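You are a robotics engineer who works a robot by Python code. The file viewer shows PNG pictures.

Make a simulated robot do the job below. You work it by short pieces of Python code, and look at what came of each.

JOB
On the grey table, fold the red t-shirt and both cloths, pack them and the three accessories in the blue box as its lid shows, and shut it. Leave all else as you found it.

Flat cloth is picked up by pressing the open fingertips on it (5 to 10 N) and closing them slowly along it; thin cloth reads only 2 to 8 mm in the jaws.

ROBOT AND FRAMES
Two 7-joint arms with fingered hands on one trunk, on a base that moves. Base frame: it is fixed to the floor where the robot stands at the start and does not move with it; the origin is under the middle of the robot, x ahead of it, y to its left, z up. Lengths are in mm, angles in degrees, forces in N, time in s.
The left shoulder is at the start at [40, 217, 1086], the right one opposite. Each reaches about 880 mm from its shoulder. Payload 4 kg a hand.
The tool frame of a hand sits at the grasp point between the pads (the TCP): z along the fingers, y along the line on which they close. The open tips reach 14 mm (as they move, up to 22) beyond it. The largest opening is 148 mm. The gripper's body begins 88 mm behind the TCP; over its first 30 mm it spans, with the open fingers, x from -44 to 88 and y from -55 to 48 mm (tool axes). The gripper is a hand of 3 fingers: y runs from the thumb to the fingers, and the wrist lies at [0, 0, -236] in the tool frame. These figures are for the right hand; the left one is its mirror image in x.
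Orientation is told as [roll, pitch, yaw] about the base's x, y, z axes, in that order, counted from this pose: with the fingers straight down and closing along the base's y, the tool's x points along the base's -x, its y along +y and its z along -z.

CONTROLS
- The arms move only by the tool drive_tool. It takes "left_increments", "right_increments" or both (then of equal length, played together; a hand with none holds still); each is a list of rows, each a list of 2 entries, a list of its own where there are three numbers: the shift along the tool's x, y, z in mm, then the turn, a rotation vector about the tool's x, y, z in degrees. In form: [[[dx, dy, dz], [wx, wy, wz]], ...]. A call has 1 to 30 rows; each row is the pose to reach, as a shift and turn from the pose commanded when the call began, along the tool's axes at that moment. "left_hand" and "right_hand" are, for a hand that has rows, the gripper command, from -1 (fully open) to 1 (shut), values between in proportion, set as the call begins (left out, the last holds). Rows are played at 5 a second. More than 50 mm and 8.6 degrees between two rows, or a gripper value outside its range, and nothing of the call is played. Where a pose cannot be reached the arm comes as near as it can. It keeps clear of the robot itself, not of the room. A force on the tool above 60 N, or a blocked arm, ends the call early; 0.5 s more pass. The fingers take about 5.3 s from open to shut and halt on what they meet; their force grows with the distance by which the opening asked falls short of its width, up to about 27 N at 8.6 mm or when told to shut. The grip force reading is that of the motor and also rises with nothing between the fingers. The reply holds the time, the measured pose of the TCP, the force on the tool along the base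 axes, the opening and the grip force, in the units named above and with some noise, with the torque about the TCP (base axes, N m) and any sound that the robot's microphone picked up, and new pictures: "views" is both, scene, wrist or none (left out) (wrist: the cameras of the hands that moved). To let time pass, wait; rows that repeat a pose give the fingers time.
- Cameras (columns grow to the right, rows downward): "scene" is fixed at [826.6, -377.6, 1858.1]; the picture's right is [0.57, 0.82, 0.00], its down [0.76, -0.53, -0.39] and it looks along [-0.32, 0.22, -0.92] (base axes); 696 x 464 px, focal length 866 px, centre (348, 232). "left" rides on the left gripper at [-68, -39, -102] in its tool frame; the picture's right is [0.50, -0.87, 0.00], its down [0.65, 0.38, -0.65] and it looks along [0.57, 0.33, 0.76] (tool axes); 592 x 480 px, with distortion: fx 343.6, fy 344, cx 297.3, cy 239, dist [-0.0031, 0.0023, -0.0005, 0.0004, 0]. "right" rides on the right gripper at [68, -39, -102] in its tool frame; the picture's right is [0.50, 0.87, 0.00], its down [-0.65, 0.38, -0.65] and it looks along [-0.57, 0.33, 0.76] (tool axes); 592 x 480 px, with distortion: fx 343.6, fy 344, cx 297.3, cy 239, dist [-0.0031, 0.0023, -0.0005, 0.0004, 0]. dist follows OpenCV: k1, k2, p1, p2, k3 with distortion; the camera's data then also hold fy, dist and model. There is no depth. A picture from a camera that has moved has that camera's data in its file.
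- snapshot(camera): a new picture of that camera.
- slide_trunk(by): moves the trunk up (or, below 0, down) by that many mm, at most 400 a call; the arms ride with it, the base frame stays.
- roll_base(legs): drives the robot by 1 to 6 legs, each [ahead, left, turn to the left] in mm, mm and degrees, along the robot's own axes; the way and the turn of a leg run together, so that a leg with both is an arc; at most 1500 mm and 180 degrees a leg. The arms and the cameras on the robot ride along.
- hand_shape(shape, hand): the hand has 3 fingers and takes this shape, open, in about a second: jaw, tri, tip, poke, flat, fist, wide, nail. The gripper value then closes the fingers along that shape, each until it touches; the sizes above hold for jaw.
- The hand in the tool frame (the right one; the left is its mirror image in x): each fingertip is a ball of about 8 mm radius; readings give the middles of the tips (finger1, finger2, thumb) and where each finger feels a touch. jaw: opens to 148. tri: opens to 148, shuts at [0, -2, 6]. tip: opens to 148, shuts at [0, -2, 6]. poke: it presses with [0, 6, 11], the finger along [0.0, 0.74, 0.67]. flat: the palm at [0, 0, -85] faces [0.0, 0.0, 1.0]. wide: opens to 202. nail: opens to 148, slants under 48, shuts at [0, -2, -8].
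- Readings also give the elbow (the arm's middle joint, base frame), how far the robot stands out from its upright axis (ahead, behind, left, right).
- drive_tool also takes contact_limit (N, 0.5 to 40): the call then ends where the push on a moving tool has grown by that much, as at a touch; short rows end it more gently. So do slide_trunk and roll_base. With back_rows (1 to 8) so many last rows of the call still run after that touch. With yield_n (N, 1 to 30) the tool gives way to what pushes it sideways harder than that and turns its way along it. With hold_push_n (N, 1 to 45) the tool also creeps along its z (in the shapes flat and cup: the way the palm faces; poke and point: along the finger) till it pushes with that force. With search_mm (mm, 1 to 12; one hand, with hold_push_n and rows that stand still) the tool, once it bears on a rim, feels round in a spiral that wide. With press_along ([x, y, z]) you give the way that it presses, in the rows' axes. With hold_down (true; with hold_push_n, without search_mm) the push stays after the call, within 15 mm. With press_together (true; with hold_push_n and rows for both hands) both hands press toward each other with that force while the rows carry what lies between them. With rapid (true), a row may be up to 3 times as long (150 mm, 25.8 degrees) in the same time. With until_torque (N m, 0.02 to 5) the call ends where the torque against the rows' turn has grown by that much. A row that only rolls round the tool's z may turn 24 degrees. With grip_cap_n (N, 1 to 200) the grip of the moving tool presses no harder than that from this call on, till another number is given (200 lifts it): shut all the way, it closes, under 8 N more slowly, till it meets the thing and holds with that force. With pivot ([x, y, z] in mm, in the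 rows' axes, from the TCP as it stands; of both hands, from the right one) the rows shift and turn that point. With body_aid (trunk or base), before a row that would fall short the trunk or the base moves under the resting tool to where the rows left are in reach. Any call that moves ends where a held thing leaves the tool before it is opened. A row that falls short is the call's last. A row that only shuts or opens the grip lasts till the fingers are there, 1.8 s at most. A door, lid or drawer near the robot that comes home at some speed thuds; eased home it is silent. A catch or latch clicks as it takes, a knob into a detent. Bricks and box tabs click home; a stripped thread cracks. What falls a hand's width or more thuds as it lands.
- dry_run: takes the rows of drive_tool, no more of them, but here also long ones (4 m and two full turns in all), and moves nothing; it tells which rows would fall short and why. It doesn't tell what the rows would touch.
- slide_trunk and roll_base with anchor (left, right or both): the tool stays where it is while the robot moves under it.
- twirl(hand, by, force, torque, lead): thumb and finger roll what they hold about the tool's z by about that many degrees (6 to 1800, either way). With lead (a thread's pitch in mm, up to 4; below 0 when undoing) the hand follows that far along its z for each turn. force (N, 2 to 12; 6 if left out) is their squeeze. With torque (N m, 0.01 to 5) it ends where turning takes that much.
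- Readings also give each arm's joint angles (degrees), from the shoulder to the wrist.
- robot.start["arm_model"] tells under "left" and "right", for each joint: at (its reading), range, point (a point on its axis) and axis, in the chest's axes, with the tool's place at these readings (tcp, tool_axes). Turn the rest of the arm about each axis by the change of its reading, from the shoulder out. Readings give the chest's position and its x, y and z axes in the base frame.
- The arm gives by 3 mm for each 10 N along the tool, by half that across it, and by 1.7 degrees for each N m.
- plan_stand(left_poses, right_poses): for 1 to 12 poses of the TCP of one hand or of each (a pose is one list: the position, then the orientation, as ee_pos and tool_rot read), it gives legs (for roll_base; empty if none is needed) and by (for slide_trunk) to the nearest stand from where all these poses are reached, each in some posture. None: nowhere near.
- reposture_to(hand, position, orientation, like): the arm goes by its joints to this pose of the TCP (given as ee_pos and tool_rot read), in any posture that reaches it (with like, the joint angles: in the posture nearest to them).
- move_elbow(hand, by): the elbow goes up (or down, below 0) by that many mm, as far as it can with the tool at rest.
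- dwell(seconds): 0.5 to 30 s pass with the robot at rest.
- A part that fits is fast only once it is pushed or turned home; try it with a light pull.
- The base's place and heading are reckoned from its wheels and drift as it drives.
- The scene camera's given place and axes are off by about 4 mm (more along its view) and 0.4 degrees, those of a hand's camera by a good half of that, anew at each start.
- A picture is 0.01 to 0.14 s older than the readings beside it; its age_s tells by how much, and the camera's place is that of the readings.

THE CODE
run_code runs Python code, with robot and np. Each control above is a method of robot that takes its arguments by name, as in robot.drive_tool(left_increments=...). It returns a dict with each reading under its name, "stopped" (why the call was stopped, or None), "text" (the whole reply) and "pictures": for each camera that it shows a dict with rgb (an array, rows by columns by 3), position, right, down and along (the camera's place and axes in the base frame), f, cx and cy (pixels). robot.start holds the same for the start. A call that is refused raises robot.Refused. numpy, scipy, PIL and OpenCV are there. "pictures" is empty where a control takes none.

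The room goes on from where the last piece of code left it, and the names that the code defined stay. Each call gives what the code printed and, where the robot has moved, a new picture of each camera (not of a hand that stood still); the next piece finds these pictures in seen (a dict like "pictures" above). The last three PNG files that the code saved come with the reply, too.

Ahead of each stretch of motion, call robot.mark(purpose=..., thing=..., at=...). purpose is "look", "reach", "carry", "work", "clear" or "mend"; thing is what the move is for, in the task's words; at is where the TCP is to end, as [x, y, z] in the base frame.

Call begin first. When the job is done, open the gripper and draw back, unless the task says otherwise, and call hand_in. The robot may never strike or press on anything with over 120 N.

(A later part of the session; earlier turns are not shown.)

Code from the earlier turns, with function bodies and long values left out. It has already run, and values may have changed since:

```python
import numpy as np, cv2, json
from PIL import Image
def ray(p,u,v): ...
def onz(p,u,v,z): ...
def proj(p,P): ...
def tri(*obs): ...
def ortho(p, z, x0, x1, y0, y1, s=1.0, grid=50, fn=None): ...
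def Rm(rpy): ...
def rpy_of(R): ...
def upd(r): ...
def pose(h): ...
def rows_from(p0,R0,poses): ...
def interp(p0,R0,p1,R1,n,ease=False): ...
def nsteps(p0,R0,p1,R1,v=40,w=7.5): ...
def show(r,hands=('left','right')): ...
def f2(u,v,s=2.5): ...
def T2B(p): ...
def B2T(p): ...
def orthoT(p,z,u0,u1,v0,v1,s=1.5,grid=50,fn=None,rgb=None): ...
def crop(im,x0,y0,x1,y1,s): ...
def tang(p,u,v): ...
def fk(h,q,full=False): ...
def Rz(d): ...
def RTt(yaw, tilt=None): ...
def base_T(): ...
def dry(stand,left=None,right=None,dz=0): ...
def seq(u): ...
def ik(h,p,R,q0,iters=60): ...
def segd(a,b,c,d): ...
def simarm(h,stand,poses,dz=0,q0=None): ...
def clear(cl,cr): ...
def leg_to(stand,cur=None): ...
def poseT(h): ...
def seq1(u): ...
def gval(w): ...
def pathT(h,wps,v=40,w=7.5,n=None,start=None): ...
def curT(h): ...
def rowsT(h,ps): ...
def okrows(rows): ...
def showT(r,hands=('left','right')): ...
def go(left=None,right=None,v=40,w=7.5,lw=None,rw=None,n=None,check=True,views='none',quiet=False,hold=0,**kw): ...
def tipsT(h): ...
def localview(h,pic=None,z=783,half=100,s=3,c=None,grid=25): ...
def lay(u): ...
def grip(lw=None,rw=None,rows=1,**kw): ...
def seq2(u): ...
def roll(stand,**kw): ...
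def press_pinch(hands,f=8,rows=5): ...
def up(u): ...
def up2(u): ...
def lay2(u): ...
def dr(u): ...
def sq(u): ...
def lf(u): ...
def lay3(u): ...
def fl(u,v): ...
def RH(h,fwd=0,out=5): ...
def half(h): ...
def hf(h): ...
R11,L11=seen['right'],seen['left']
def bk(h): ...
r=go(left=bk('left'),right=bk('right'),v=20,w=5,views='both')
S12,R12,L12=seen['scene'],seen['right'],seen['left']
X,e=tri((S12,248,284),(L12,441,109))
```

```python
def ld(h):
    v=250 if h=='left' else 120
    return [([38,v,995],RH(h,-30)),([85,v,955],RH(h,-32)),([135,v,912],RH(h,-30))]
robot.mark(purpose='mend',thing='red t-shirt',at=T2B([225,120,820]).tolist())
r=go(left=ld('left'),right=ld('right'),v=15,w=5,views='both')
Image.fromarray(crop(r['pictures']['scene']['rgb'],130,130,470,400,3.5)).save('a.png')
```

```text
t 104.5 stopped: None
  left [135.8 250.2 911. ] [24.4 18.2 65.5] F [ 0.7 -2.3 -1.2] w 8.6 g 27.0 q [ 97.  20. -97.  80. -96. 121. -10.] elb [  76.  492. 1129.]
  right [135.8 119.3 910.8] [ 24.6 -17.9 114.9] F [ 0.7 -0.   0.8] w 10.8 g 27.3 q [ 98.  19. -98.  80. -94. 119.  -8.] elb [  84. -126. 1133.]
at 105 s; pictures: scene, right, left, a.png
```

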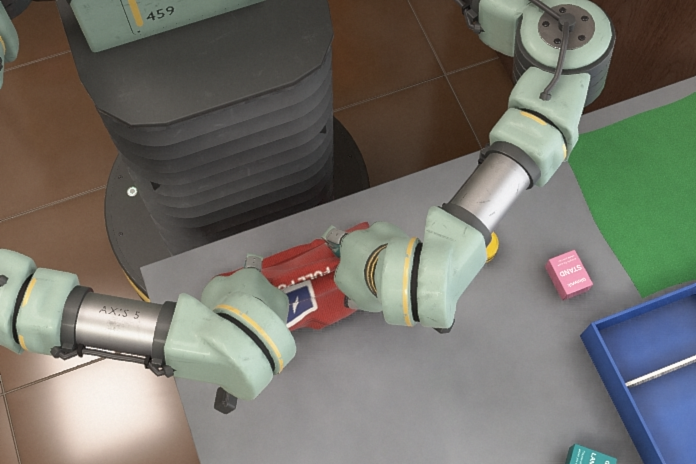

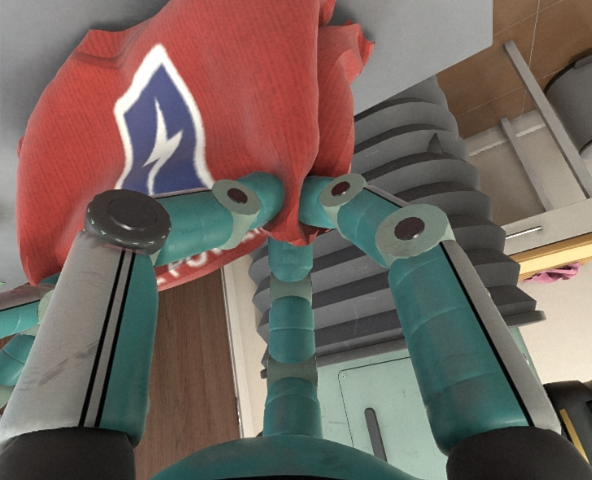

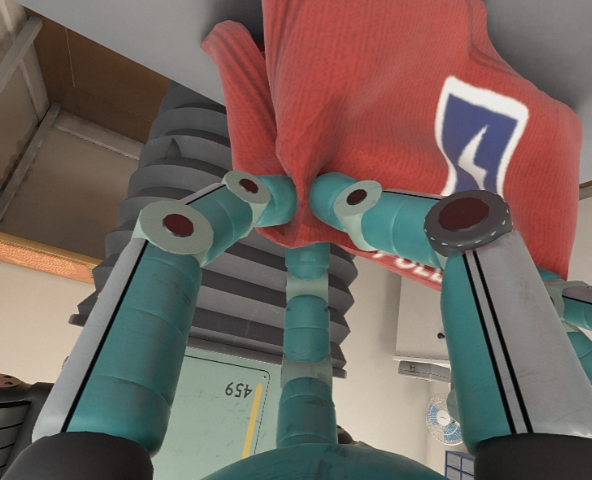

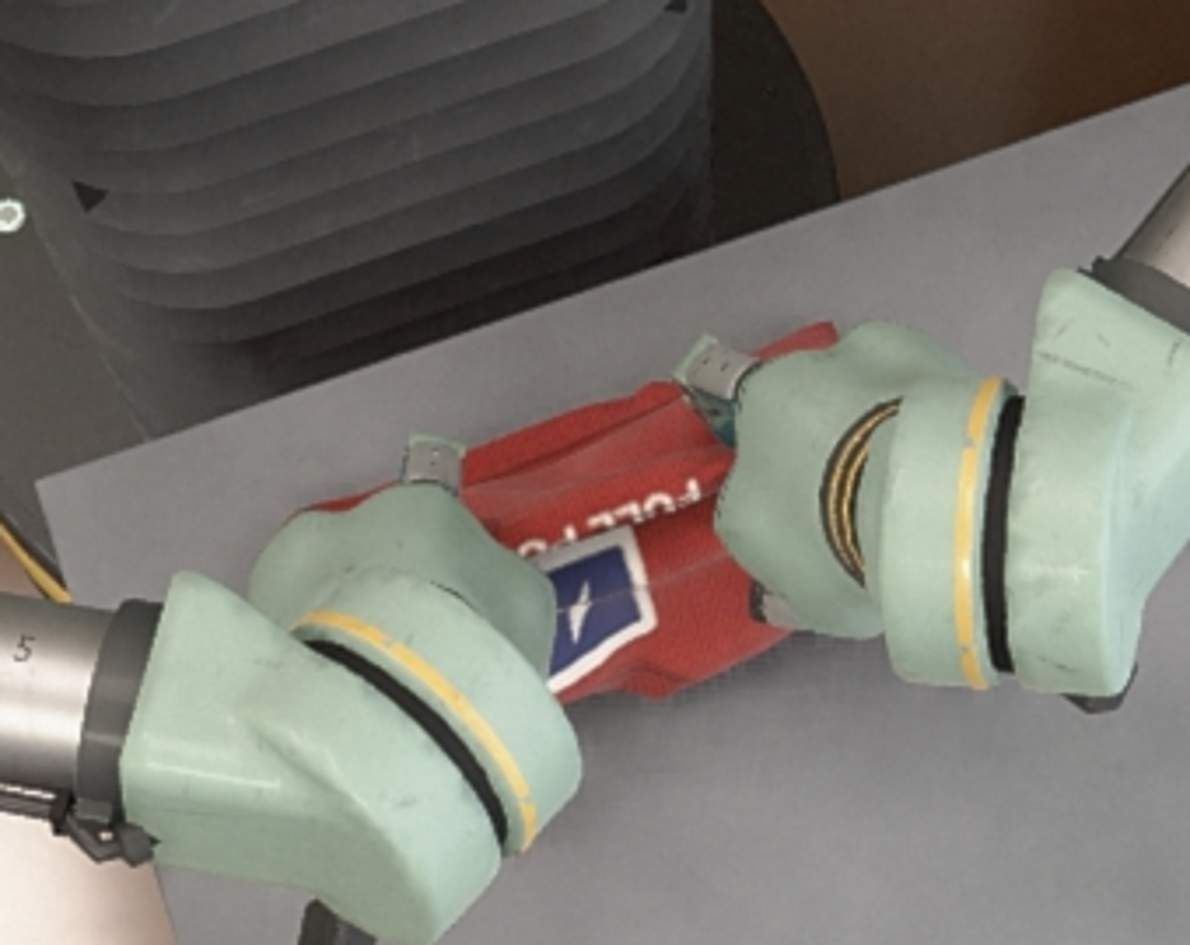

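```python
S13,R13,L13=seen['scene'],seen['right'],seen['left']
print(B2T(R13['position']),B2T(L13['position']))
for uv in [(88,30),(125,27),(160,5),(20,150),(374,44),(335,8)]: print('R',uv,[B2T(onz(R13,*uv,z)) for z in (785,810)])
for uv in [(485,12),(495,55),(575,112),(202,46),(228,20)]: print('L',uv,[B2T(onz(L13,*uv,z)) for z in (785,810)])
for uv in [(319,329),(292,329),(355,311),(367,222),(218,276)]: print('S',uv,[B2T(onz(S13,*uv,z)) for z in (785,810)])
Image.fromarray(np.hstack([crop(R13['rgb'],0,0,400,250,2.2),crop(L13['rgb'],190,0,590,250,2.2)])[::-1,::-1]).save('a.png')
```

```text
[243.5  72.5 962.7] [242.9 298.  962. ]
R (88, 30) [array([169.1, 196.4, 785. ]), array([179.6, 178.9, 810. ])]
R (125, 27) [array([159.7, 181. , 785. ]), array([171.5, 165.7, 810. ])]
R (160, 5) [array([157.3, 158.5, 785. ]), array([169.4, 146.4, 810. ])]
R (20, 150) [array([143.7, 311.9, 785. ]), array([157.8, 278.2, 810. ])]
R (374, 44) [array([ 66.1,  74.1, 785. ]), array([ 91.1,  73.9, 810. ])]
R (335, 8) [array([102.6,  85.9, 785. ]), array([122.4,  84. , 810. ])]
L (485, 12) [array([168.9, 188.8, 785. ]), array([179.4, 204.3, 810. ])]
L (495, 55) [array([157.6, 164. , 785. ]), array([169.7, 182.9, 810. ])]
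L (575, 112) [array([161.7,  92.7, 785. ]), array([173.2, 121.7, 810. ])]
L (202, 46) [array([ 57.2, 303.8, 785. ]), array([ 83.4, 303. , 810. ])]
L (228, 20) [array([ 84.9, 295.2, 785. ]), array([107.2, 295.6, 810. ])]
S (319, 329) [array([166.5, 190.6, 785. ]), array([173.7, 188.8, 810. ])]
S (292, 329) [array([154.1, 158.3, 785. ]), array([161.5, 157.2, 810. ])]
S (355, 311) [array([160.6, 242.5, 785. ]), array([168. , 239.5, 810. ])]
S (367, 222) [array([ 49.4, 303.2, 785. ]), array([ 59.3, 298.7, 810. ])]
S (218, 276) [array([ 50.9,  91.7, 785. ]), array([ 60.8,  92.1, 810. ])]
at 105 s; pictures: a.png
```

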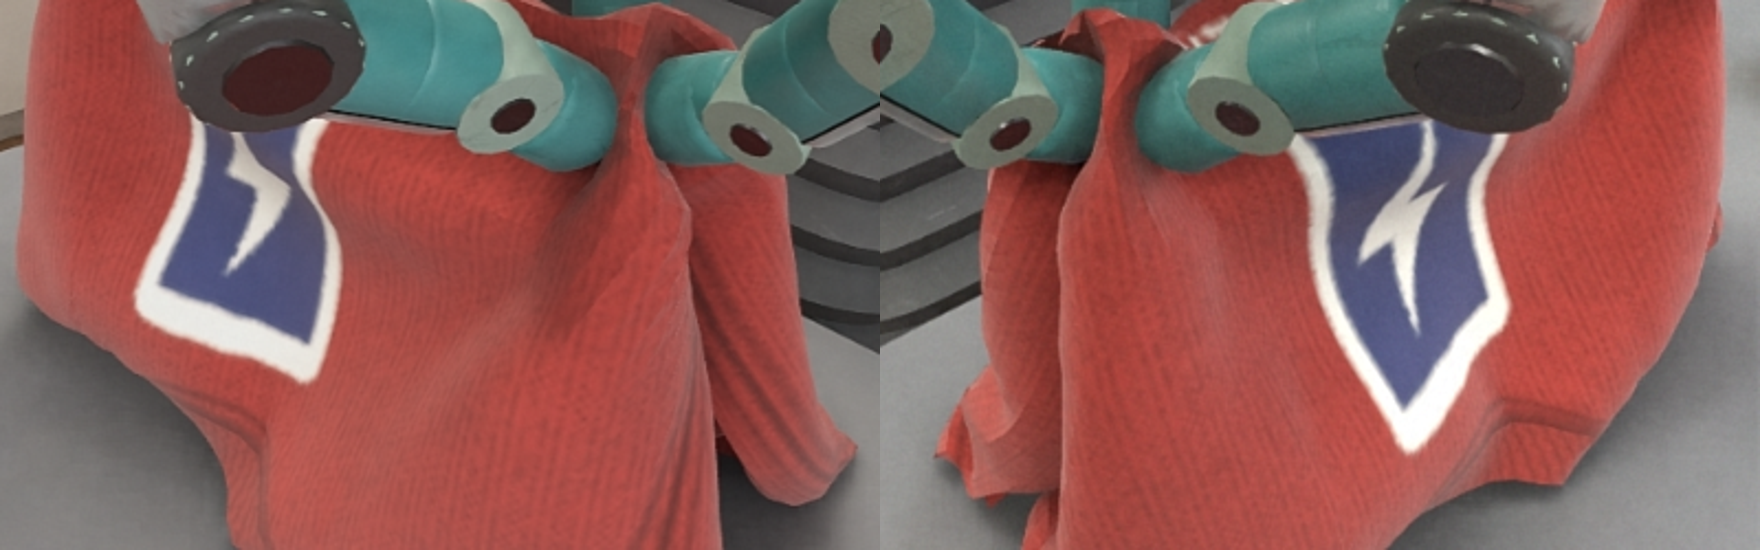

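```python
def ld2(h):
    v=250 if h=='left' else 120
    return [([190,v,888],RH(h,-30)),([232,v,852],RH(h,-28)),([258,v,824],RH(h,-22))]
r=go(left=ld2('left'),right=ld2('right'),v=14,w=5,views='both')
Image.fromarray(orthoT(r['pictures']['scene'],790,-30,400,-20,420,2.2,25)).save('a.png')
```

```text
t 108.7 stopped: None
  left [258.9 250.8 823.7] [17.  14.6 63.3] F [ 0.8 -2.8 -2.1] w 8.6 g 27.1 q [  91.    4. -107.   39. -100.  118.  -36.] elb [  93.  395. 1086.]
  right [258.6 119.1 824. ] [ 17.  -14.7 117.1] F [ 1.   0.9 -0.1] w 10.8 g 26.7 q [  91.    4. -108.   39.  -98.  117.  -35.] elb [  97.  -32. 1087.]
at 109 s; pictures: scene, right, left, a.png
```

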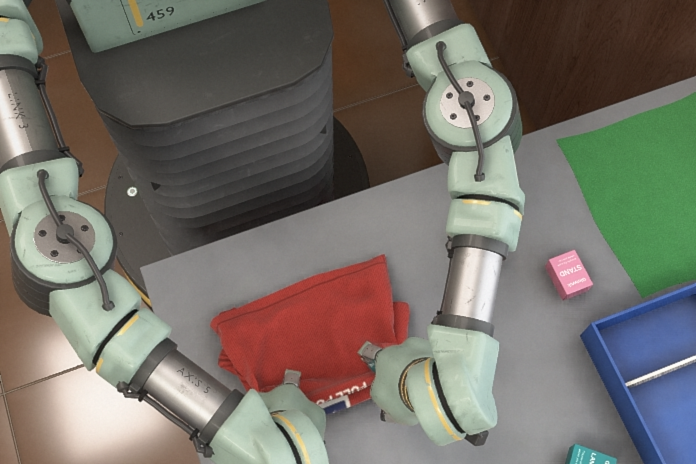

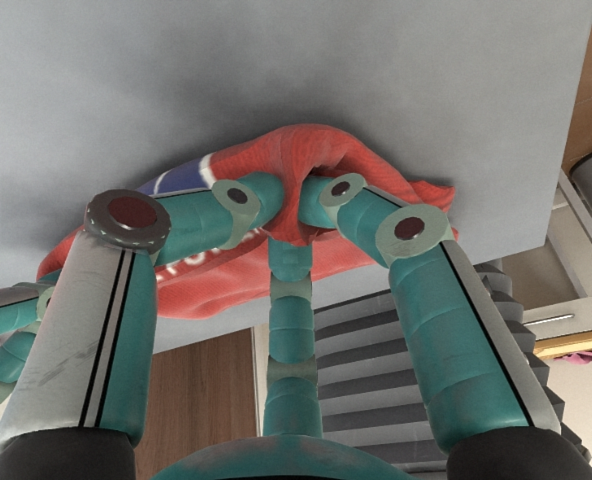

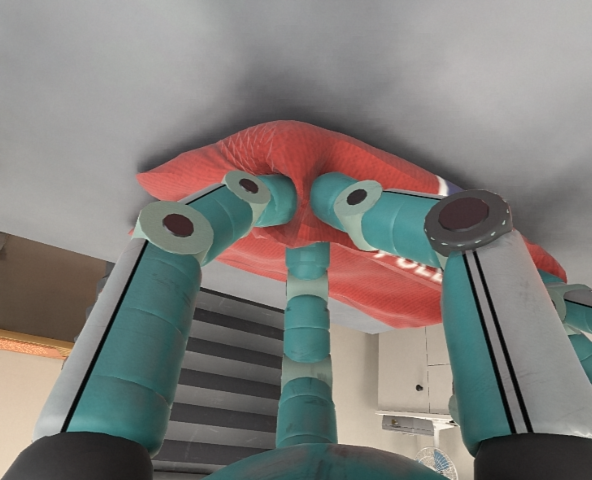

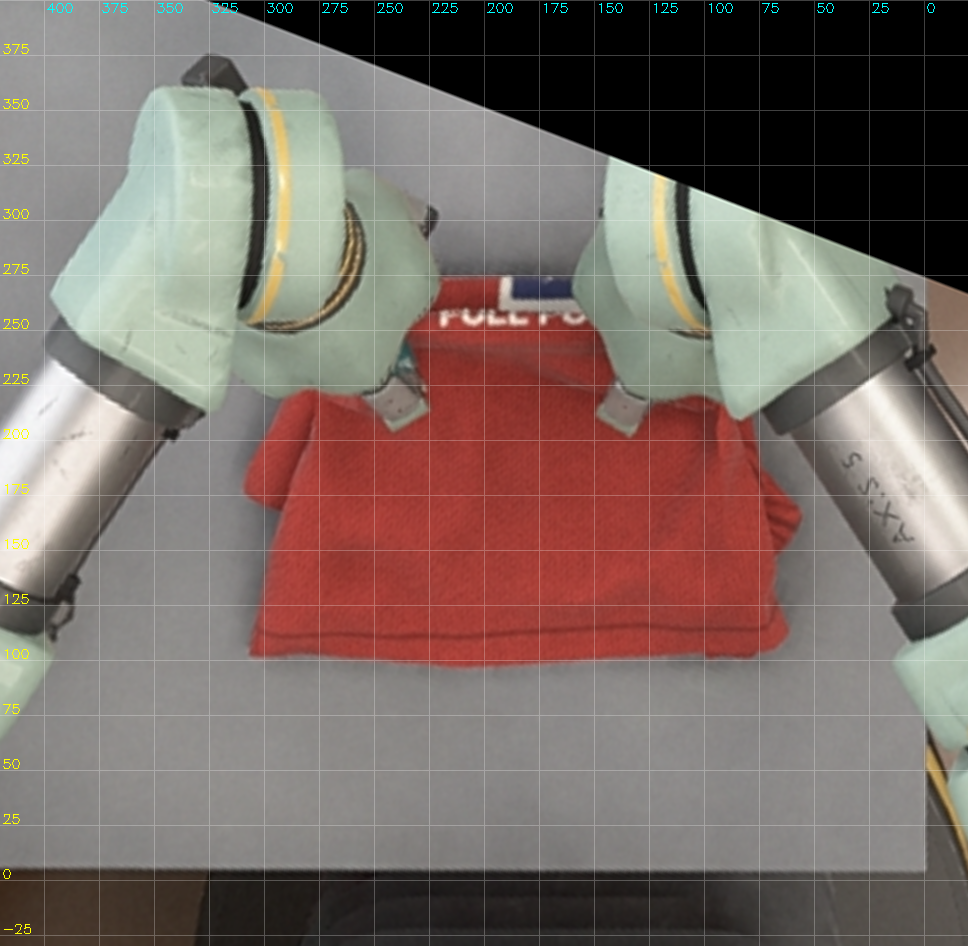

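```python
def l3(h):
    v=250 if h=='left' else 120
    return [([262,v,810],RH(h,-12))]
go(left=l3('left'),right=l3('right'),v=14,w=5)
robot.mark(purpose='clear',thing='red t-shirt',at=T2B([262,110,870]).tolist())
grip(32,32)
robot.mark(purpose='reach',thing='red t-shirt',at=T2B([120,78,800]).tolist())
r=go(left=[([262,256,850],RH('left',-8)),([200,285,880],RH('left',0,2)),([120,298,850],RH('left',0,2))],right=[([262,114,850],RH('right',-8)),([200,85,880],RH('right',0,2)),([120,72,850],RH('right',0,2))],lw=38,rw=38,v=25,views='both')
P=r['pictures']
Image.fromarray(np.hstack([localview('left',P['left'],z=786),localview('right',P['right'],z=786)])).save('a.png')
```

```text
t 110.8 stopped: None
  left [263.  250.8 809.5] [ 8.  10.2 61.3] F [-0.1 -2.2 -1.6] w 8.6 g 27.5 q [  91.   12. -102.   58. -104.  103.  -18.] elb [  90.  443. 1086.]
  right [262.  119.7 809.1] [  8.1 -10.1 119. ] F [0.3 0.5 0.4] w 10.8 g 27.2 q [  91.   11. -103.   58. -102.  102.  -16.] elb [  95.  -79. 1088.]
t 112.3 stopped: None
  left [263.1 250.9 809.5] [ 8.  10.2 61.3] F [ 0.2 -1.9 -1.7] w 30.0 g 2.4 q [  91.   12. -102.   58. -104.  103.  -18.] elb [  90.  443. 1086.]
  right [262.4 119.2 809.9] [  8.1 -10.1 119. ] F [ 0.8  0.2 -0.3] w 31.3 g 0.0 q [  91.   11. -103.   58. -102.  102.  -16.] elb [  95.  -79. 1089.]
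t 115.6 stopped: None
  left [120.3 298.8 849. ] [-1.2  1.7 60.2] F [-0.2 -0.9 -1.2] w 38.6 g 0.0 q [  96.   34.  -97.  116. -118.   99.   21.] elb [  42.  576. 1114.]
  right [120.7  71.2 848.8] [ -1.1  -1.6 120.1] F [ 0.4 -0.  -0.9] w 37.0 g 0.0 q [  98.   32. -100.  116. -116.   95.   25.] elb [  56. -207. 1126.]
at 116 s; pictures: scene, right, left, a.png
```

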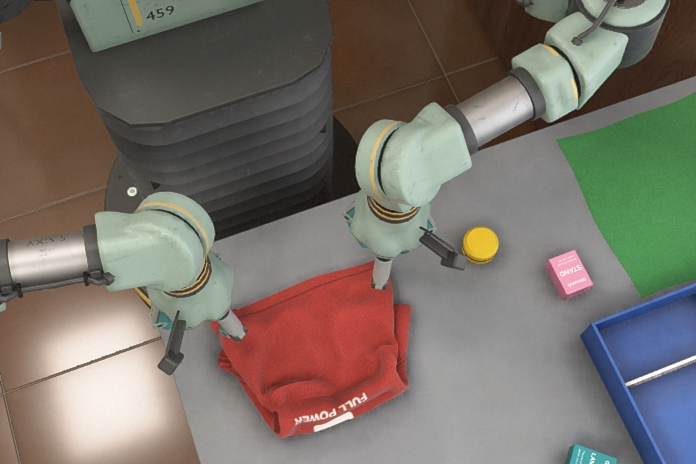

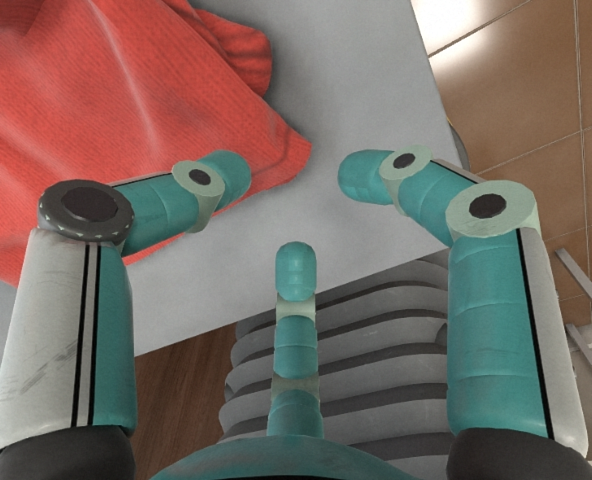

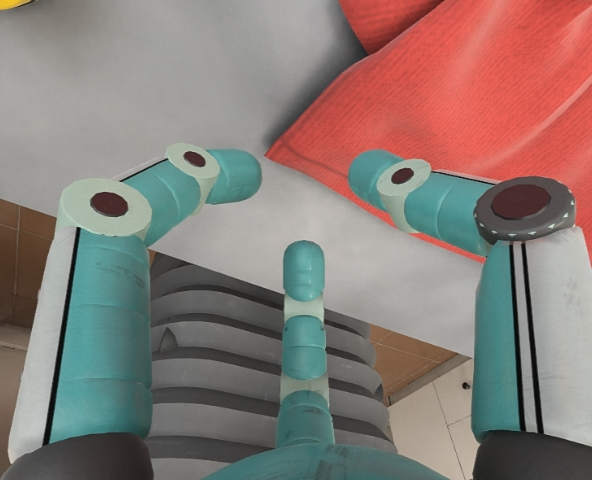

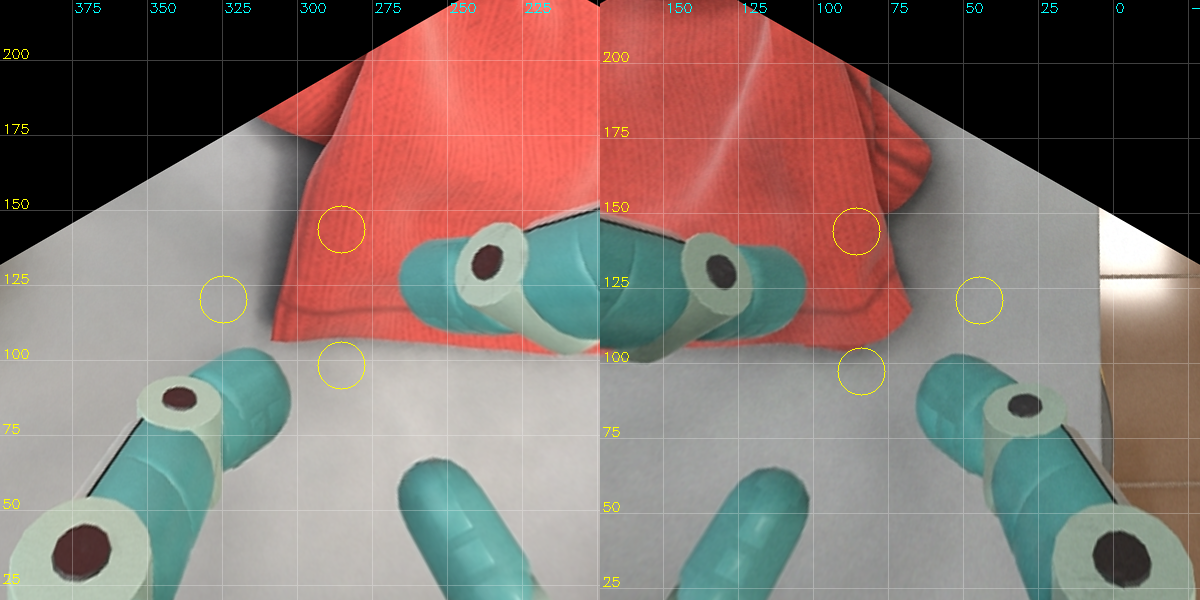

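```python
r=go(left=[([118,293,802],RH('left',0,2))],right=[([117,83,802],RH('right',0,2))],v=15)
robot.mark(purpose='work',thing='red t-shirt',at=T2B([117,83,796]).tolist())
r=press_pinch(['left','right'],f=7,rows=4)
```

```text
t 117.1 stopped: None
  left [118.3 293.5 800.9] [-1.2  1.7 60.2] F [-0.6 -0.8 -0.9] w 38.9 g 0.1 q [  90.   33. -100.  116. -123.   95.   24.] elb [  47.  570. 1083.]
  right [117.8  82.6 801.2] [ -1.1  -1.6 120.1] F [ 0.5 -0.4  0.9] w 38.3 g 0.0 q [  92.   30. -102.  115. -121.   92.   29.] elb [  63. -195. 1094.]
t 118.5 stopped: None
  left [119.1 293.7 795.5] [-1.5  1.5 60.2] F [-0.7  0.  10.5] w 38.1 g 0.2 q [  89.   33. -100.  115. -124.   94.   24.] elb [  47.  569. 1079.]
  right [118.3  82.8 798.1] [ -1.6  -1.6 120. ] F [1.2 0.1 5.8] w 37.5 g 0.0 q [  92.   30. -102.  115. -122.   92.   29.] elb [  63. -195. 1091.]
t 121.1 stopped: None
  left [119.1 293.9 796.5] [-1.3  1.7 60.2] F [1.1 0.3 5.1] w 0.0 g 27.1 q [  90.   33. -100.  115. -123.   94.   24.] elb [  47.  569. 1080.]
  right [117.9  83.9 797.8] [ -1.4  -1.6 120.1] F [1.4 0.7 6.3] w 0.8 g 26.8 q [  92.   30. -102.  115. -121.   92.   29.] elb [  64. -194. 1091.]
[[[-7.1, 4.7, 7.3], [8.0, 3.5, 7.0], [0.0, -9.2, 5.7]], [[7.4, 2.8, 7.4], [-8.1, 4.2, 6.6], [-0.4, -10.4, 5.0]]]
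at 121 s; pictures: scene, right, left
```

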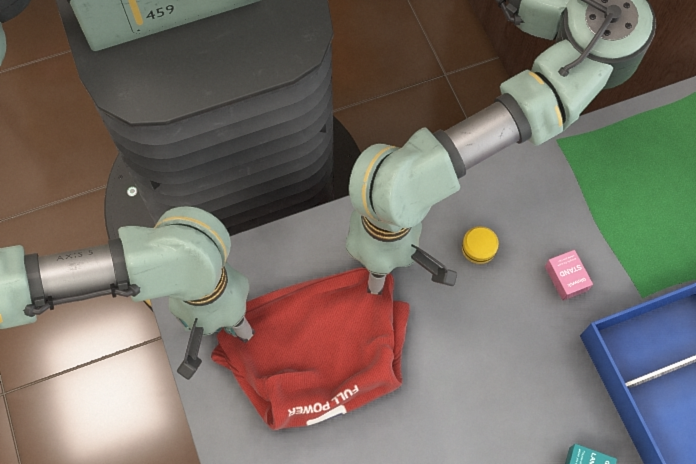

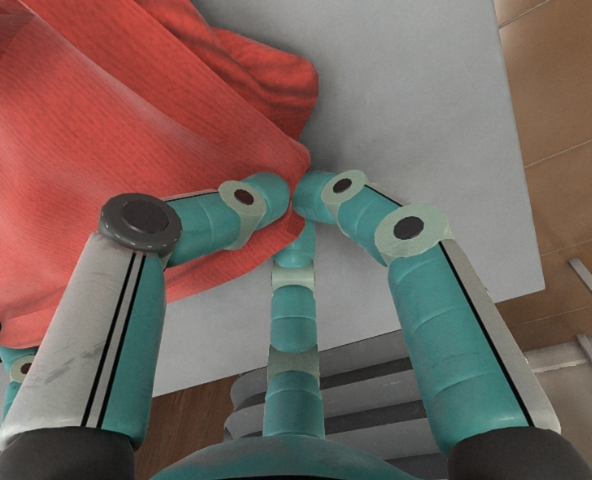

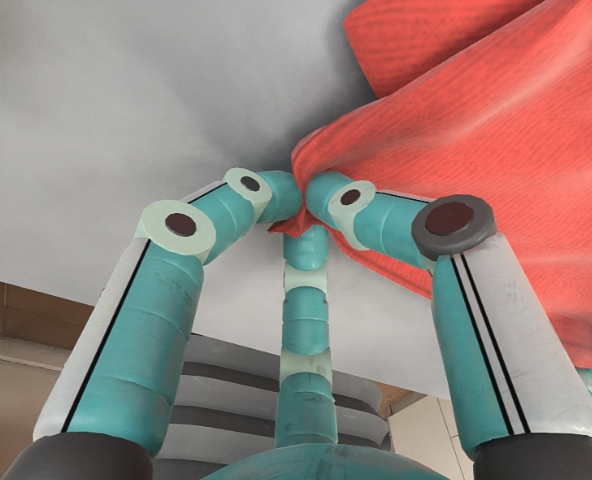

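```python
r=go(left=[([112,293,820],RH('left',0,2)),([80,293,832],RH('left',0,2))],right=[([111,84,820],RH('right',0,2)),([80,84,832],RH('right',0,2))],v=15,views='both')
```

```text
t 122.8 stopped: None
  left [ 79.9 292.4 829.1] [-0.9  1.5 59.9] F [ 0.4 -1.5 -0.6] w 0.0 g 27.3 q [  93.   34.  -98.  124. -122.   98.   30.] elb [  44.  575. 1099.]
  right [ 79.7  82.8 828.8] [ -0.6  -1.7 120. ] F [ 1.   0.  -0.5] w 0.8 g 27.0 q [  95.   31. -100.  124. -120.   95.   34.] elb [  60. -200. 1110.]
at 123 s; pictures: scene, right, left
```

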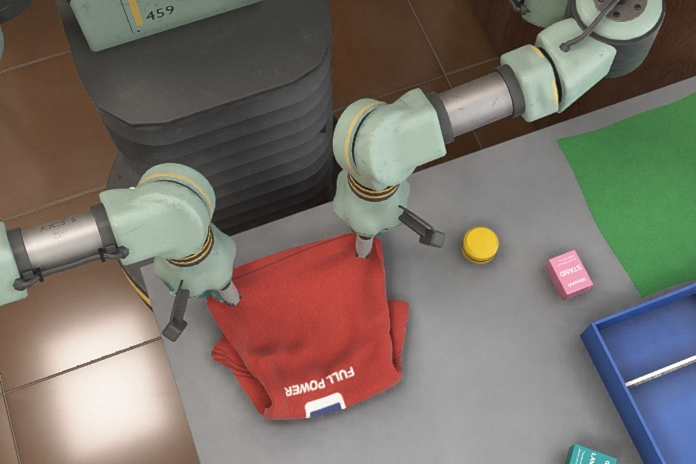

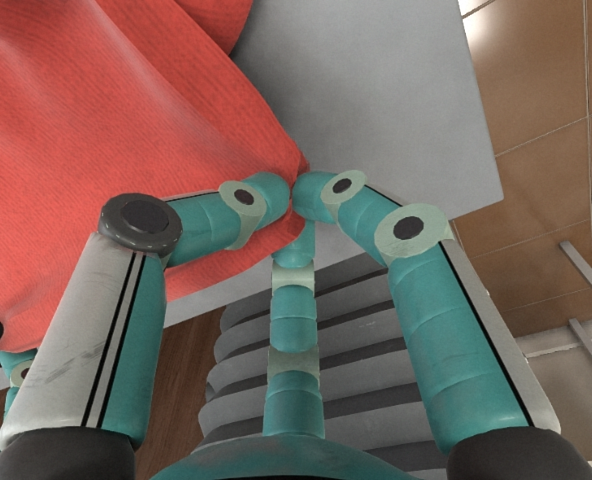

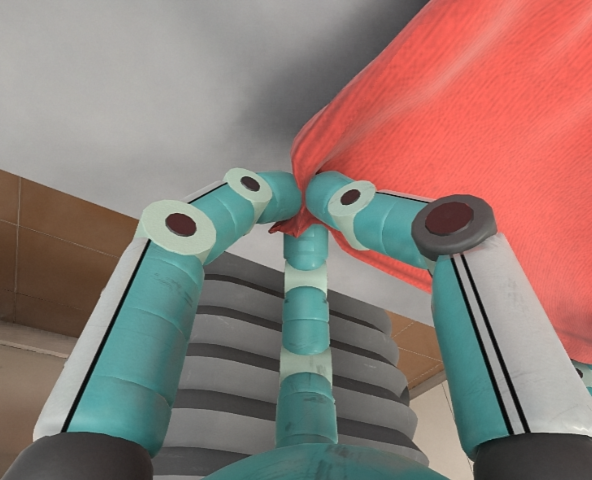

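```python
def lu(h):
    v=293 if h=='left' else 83
    s=1 if h=='left' else -1
    return [([150,v+2*s,930],RH(h,0,2)),([205,v+3*s,1040],RH(h,0,2)),([170,v+3*s,1150],RH(h,0,2)),([100,v+3*s,1215],RH(h,0,2))]
robot.mark(purpose='mend',thing='red t-shirt',at=T2B([100,80,1215]).tolist())
r=go(left=lu('left'),right=lu('right'),v=25,views='both')
Image.fromarray(crop(r['pictures']['scene']['rgb'],100,60,470,400,3.2)).save('a.png')
```

```text
t 127.6 stopped: None
  left [  99.6  293.6 1212.4] [-0.9  1.4 59.9] F [ 0.1 -1.  -1.2] w 0.0 g 26.9 q [139.  24. -97.  83. -97. 135. -18.] elb [ -45.  518. 1345.]
  right [ 101.4   80.6 1211.7] [ -0.7  -1.6 120.1] F [ 1.   0.7 -1.5] w 0.8 g 26.9 q [139.  22. -98.  82. -94. 133. -15.] elb [ -38. -150. 1350.]
at 128 s; pictures: scene, right, left, a.png
```

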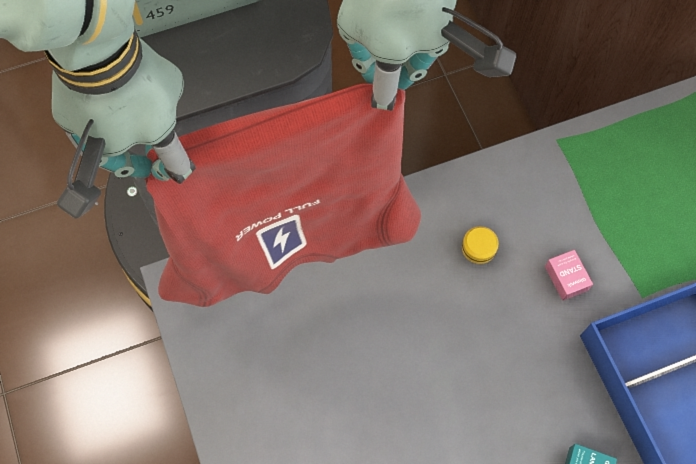

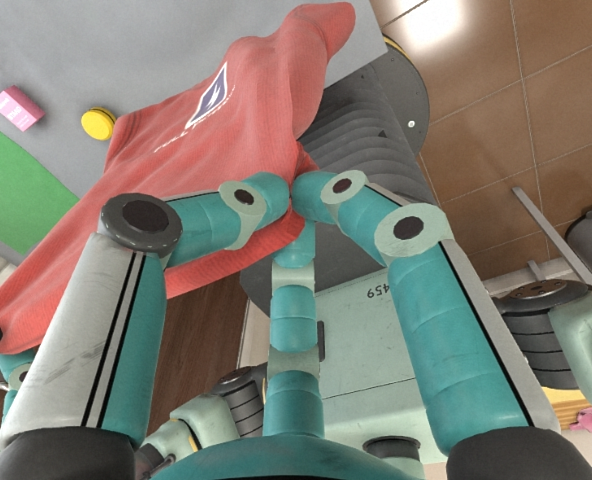

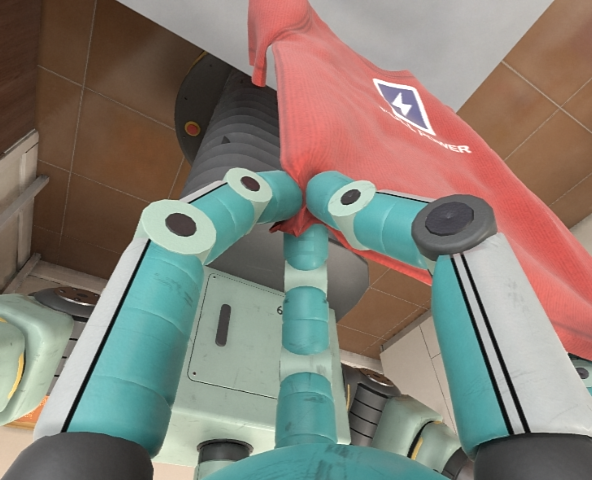

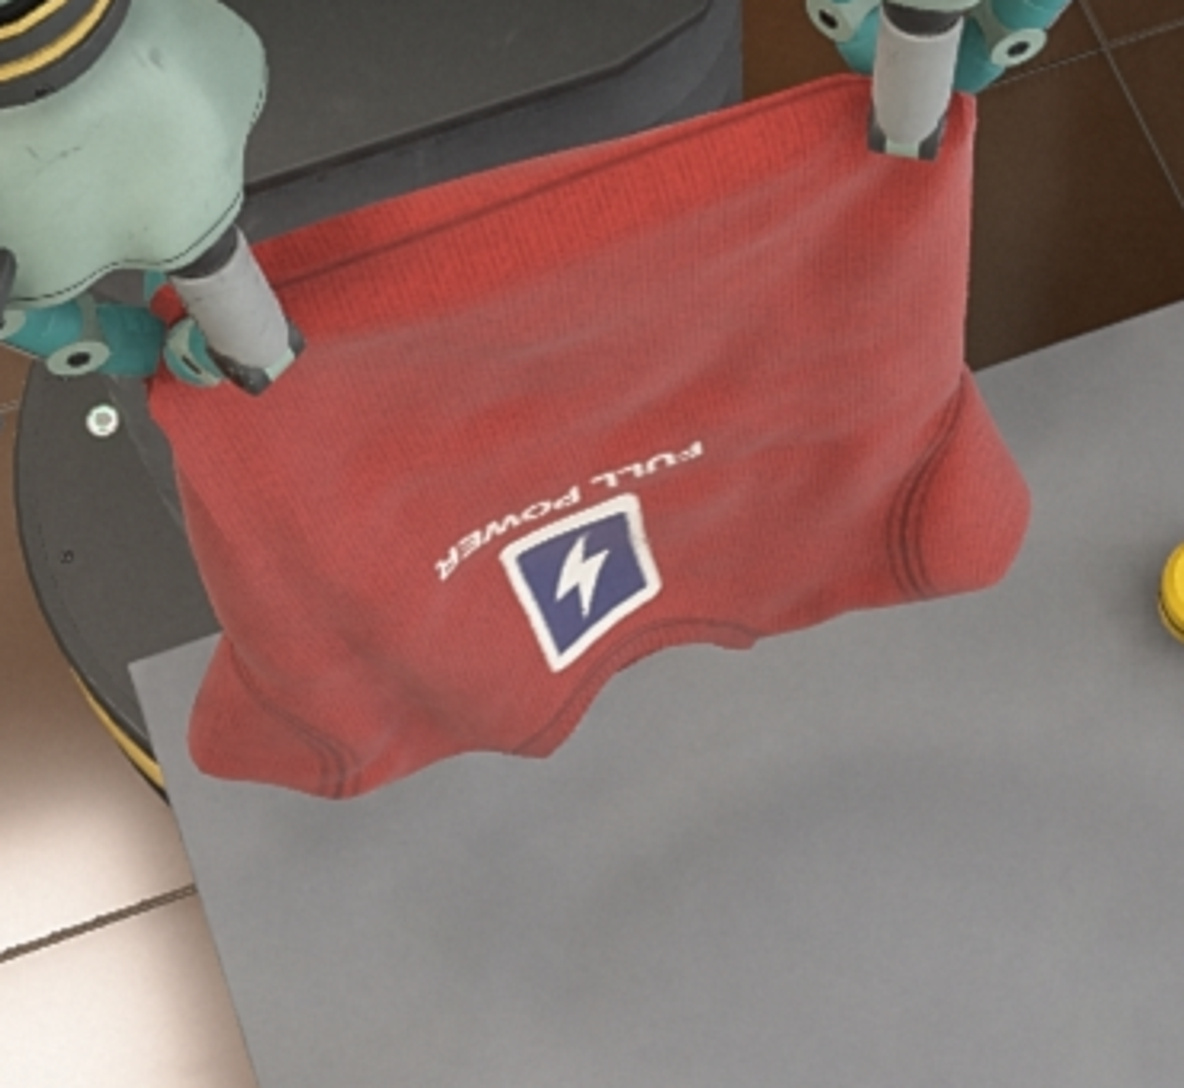

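```python
def lo(h):
    v=300 if h=='left' else 85
    return [([20,v,1208],RH(h,-12,2)),([-22,v,1170],RH(h,-18,2)),([45,v,1135],RH(h,-18,2)),([200,v,985],RH(h,-12,2))]
robot.mark(purpose='mend',thing='red t-shirt',at=T2B([388,85,812]).tolist())
r=go(left=lo('left'),right=lo('right'),v=20,views='both')
Image.fromarray(crop(r['pictures']['scene']['rgb'],100,120,500,464,3)).save('a.png')
```

```text
t 133.1 stopped: None
  left [199.8 298.9 982.6] [ 9.7  7.3 60.7] F [ 0.4 -2.2 -0.8] w 0.0 g 27.0 q [ 111.   23. -103.   78. -100.  118.  -16.] elb [  53.  510. 1207.]
  right [200.5  84.9 981.3] [  9.9  -7.4 119.4] F [ 0.6  0.8 -0.2] w 0.8 g 27.0 q [ 112.   20. -104.   77.  -97.  116.  -13.] elb [  63. -134. 1211.]
at 133 s; pictures: scene, right, left, a.png
```

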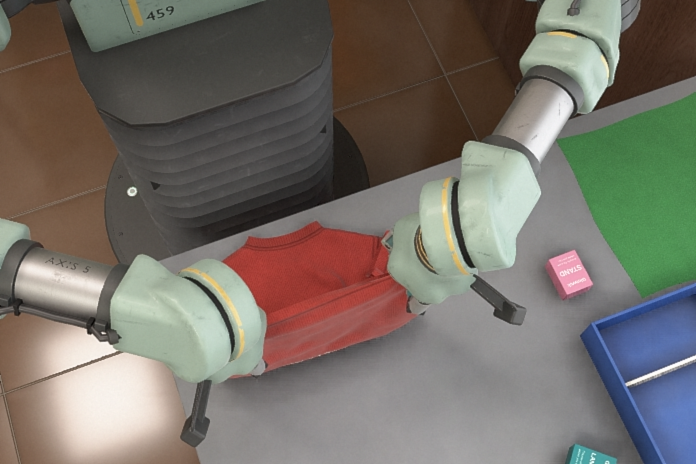

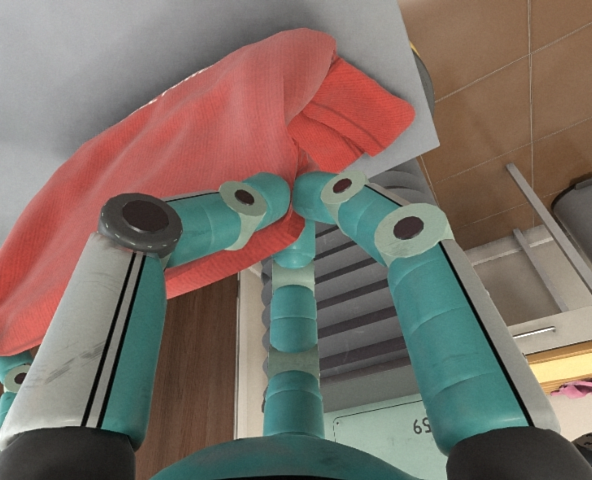

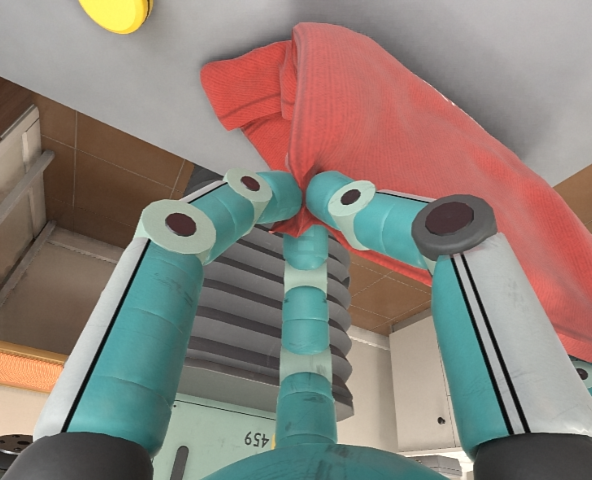

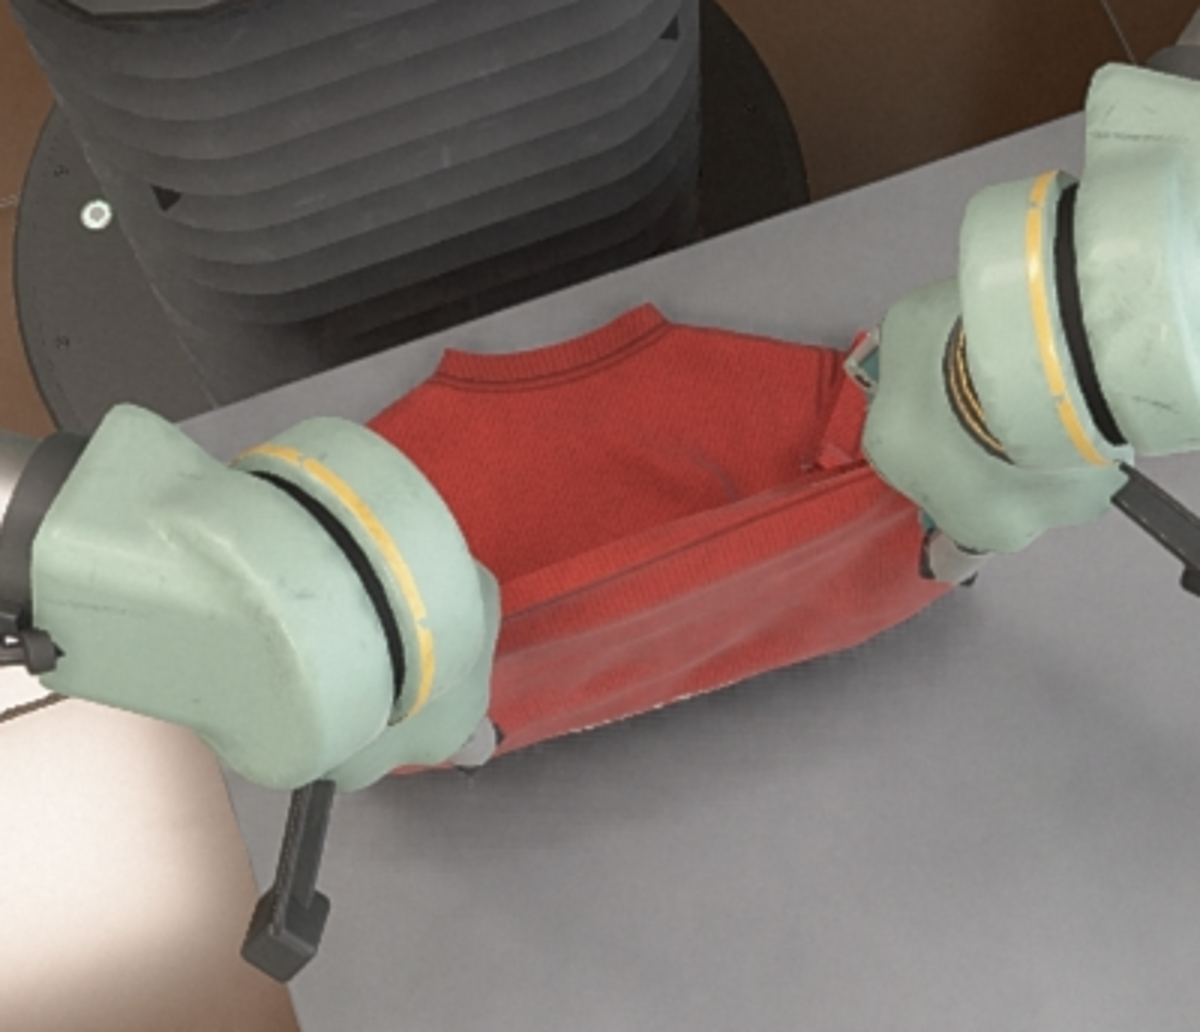

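```python
def lo2(h):
    v=301 if h=='left' else 84
    return [([300,v,900],RH(h,-6,2)),([365,v,838],RH(h,0,2)),([392,v,806],RH(h,4,2))]
stand=(-264,190,0)
print(dry(stand,left=[([200,300,983],RH('left',-12,2))]+lo2('left'),right=[([200,85,983],RH('right',-12,2))]+lo2('right')))
roll(stand,anchor='both')
r=go(left=lo2('left'),right=lo2('right'),v=18,views='both')
Image.fromarray(orthoT(r['pictures']['scene'],786,-30,450,-40,440,2.2,25)).save('a.png')
```

```text
every row is in reach
t 135.7 stopped: None
  left [198.1 297.6 983.1] [ 9.5  7.7 60.6] F [ 0.2 -1.4 -1.1] w 0.0 g 27.3 q [111.  26. -98.  92. -98. 115.  -3.] elb [  98.  545. 1204.]
  right [198.5  83.7 982.4] [  9.8  -7.4 118.8] F [ 1.2  0.8 -0.7] w 0.8 g 26.9 q [ 112.   27. -101.   92.  -96.  113.   -4.] elb [  92. -157. 1211.]
base [-266.4  198.5   -0.2]
t 140.1 stopped: None
  left [393.1 301.2 805.3] [-4.5 -0.3 60. ] F [-0.6 -1.3 -0.7] w 0.0 g 26.7 q [  91.   12. -103.   52. -109.   90.  -17.] elb [ 139.  460. 1087.]
  right [393.2  84.3 806. ] [ -4.5   0.3 120. ] F [-0.3  0.9  0.3] w 0.8 g 26.1 q [  92.   13. -105.   52. -107.   89.  -17.] elb [ 138.  -72. 1091.]
at 140 s; pictures: scene, right, left, a.png
```

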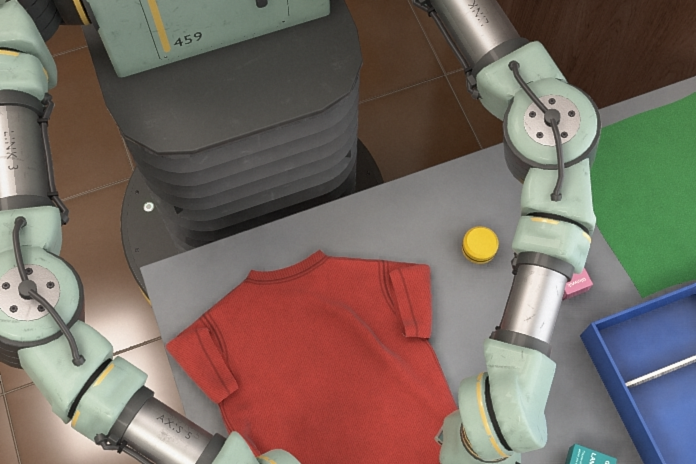

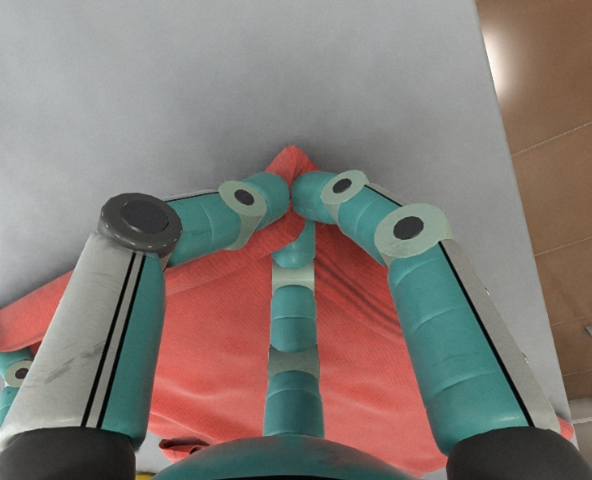

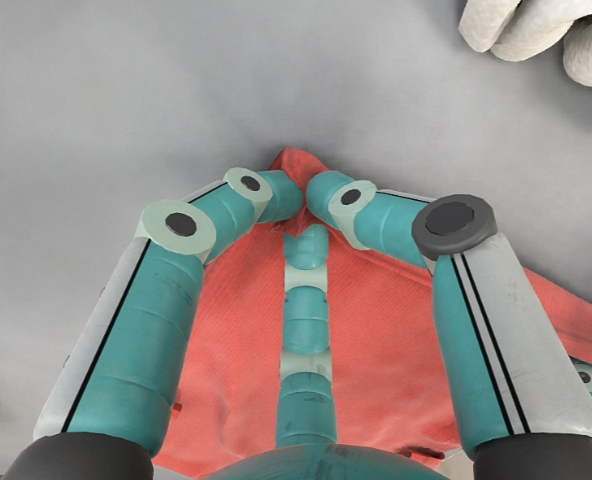

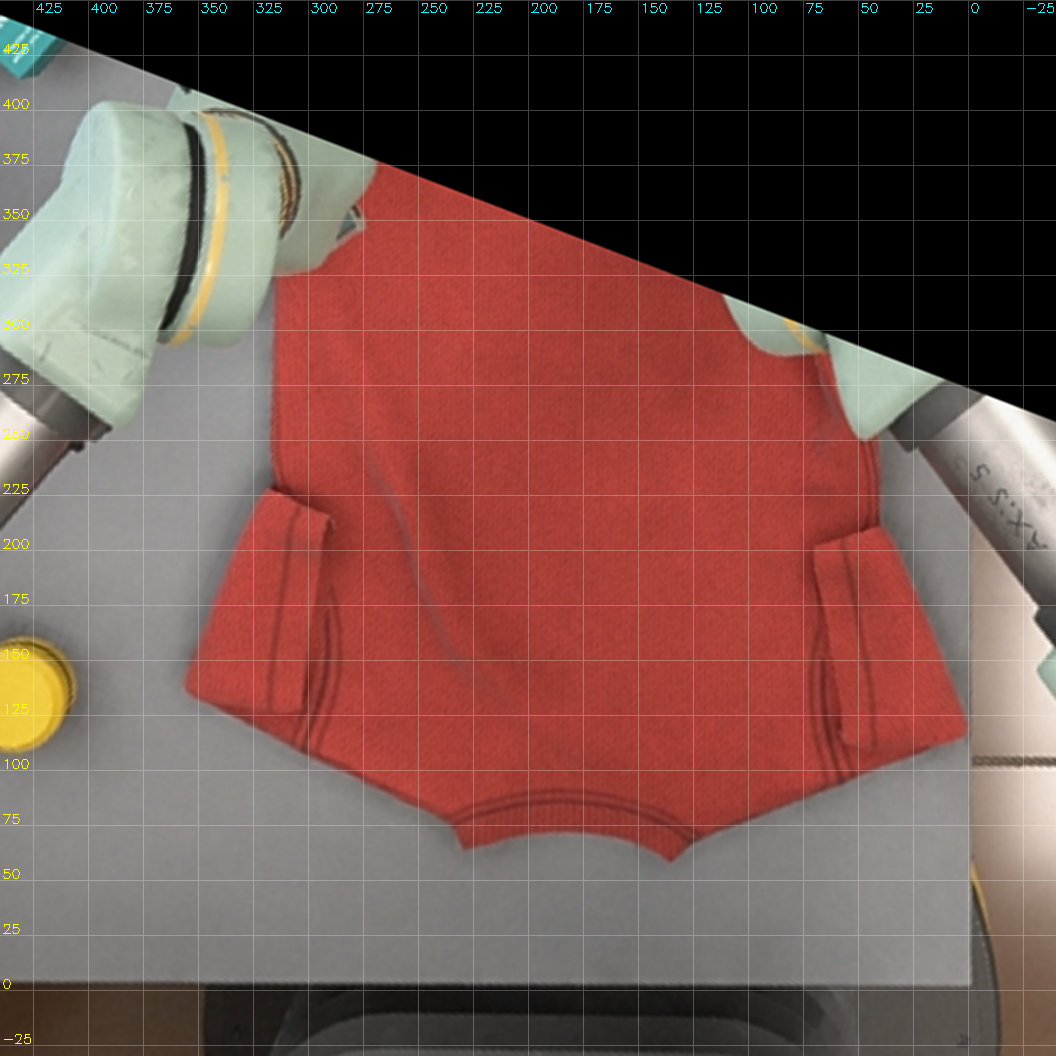

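```python
robot.mark(purpose='clear',thing='red t-shirt',at=T2B([370,70,900]).tolist())
grip(30,30)
r=go(left=[([393,303,835],RH('left',4,2)),([372,312,905],RH('left',4,2))],right=[([393,82,835],RH('right',4,2)),([372,70,905],RH('right',4,2))],lw=38,rw=38,v=22,views='both')
P=r['pictures']
b=orthoT(P['left'],786,180,500,-20,400,2.6,25);c=orthoT(P['right'],786,180,500,-20,400,2.6,25)
Image.fromarray(np.hstack([b[:,:750],c[:,-750:]])).save('a.png')
```

```text
t 141.9 stopped: None
  left [393.2 301.4 805.3] [-4.5 -0.3 60. ] F [-0.4 -0.5 -1. ] w 30.8 g 0.0 q [  91.   12. -103.   52. -109.   90.  -17.] elb [ 139.  460. 1087.]
  right [393.4  84.2 805.8] [ -4.5   0.3 120. ] F [ 0.   0.3 -0.8] w 30.8 g 0.2 q [  92.   13. -105.   52. -107.   89.  -17.] elb [ 138.  -72. 1091.]
t 143.7 stopped: None
  left [372.3 312.6 904.5] [-4.5 -0.3 60. ] F [ 0.9 -0.5 -0.7] w 38.1 g 0.1 q [ 102.   17. -103.   62. -107.   98.  -16.] elb [ 128.  491. 1153.]
  right [372.5  70.4 905.3] [ -4.6   0.3 120. ] F [ 0.7  0.4 -1.3] w 37.0 g 0.1 q [ 103.   18. -105.   62. -105.   97.  -17.] elb [ 125. -104. 1158.]
at 144 s; pictures: scene, right, left, a.png
```

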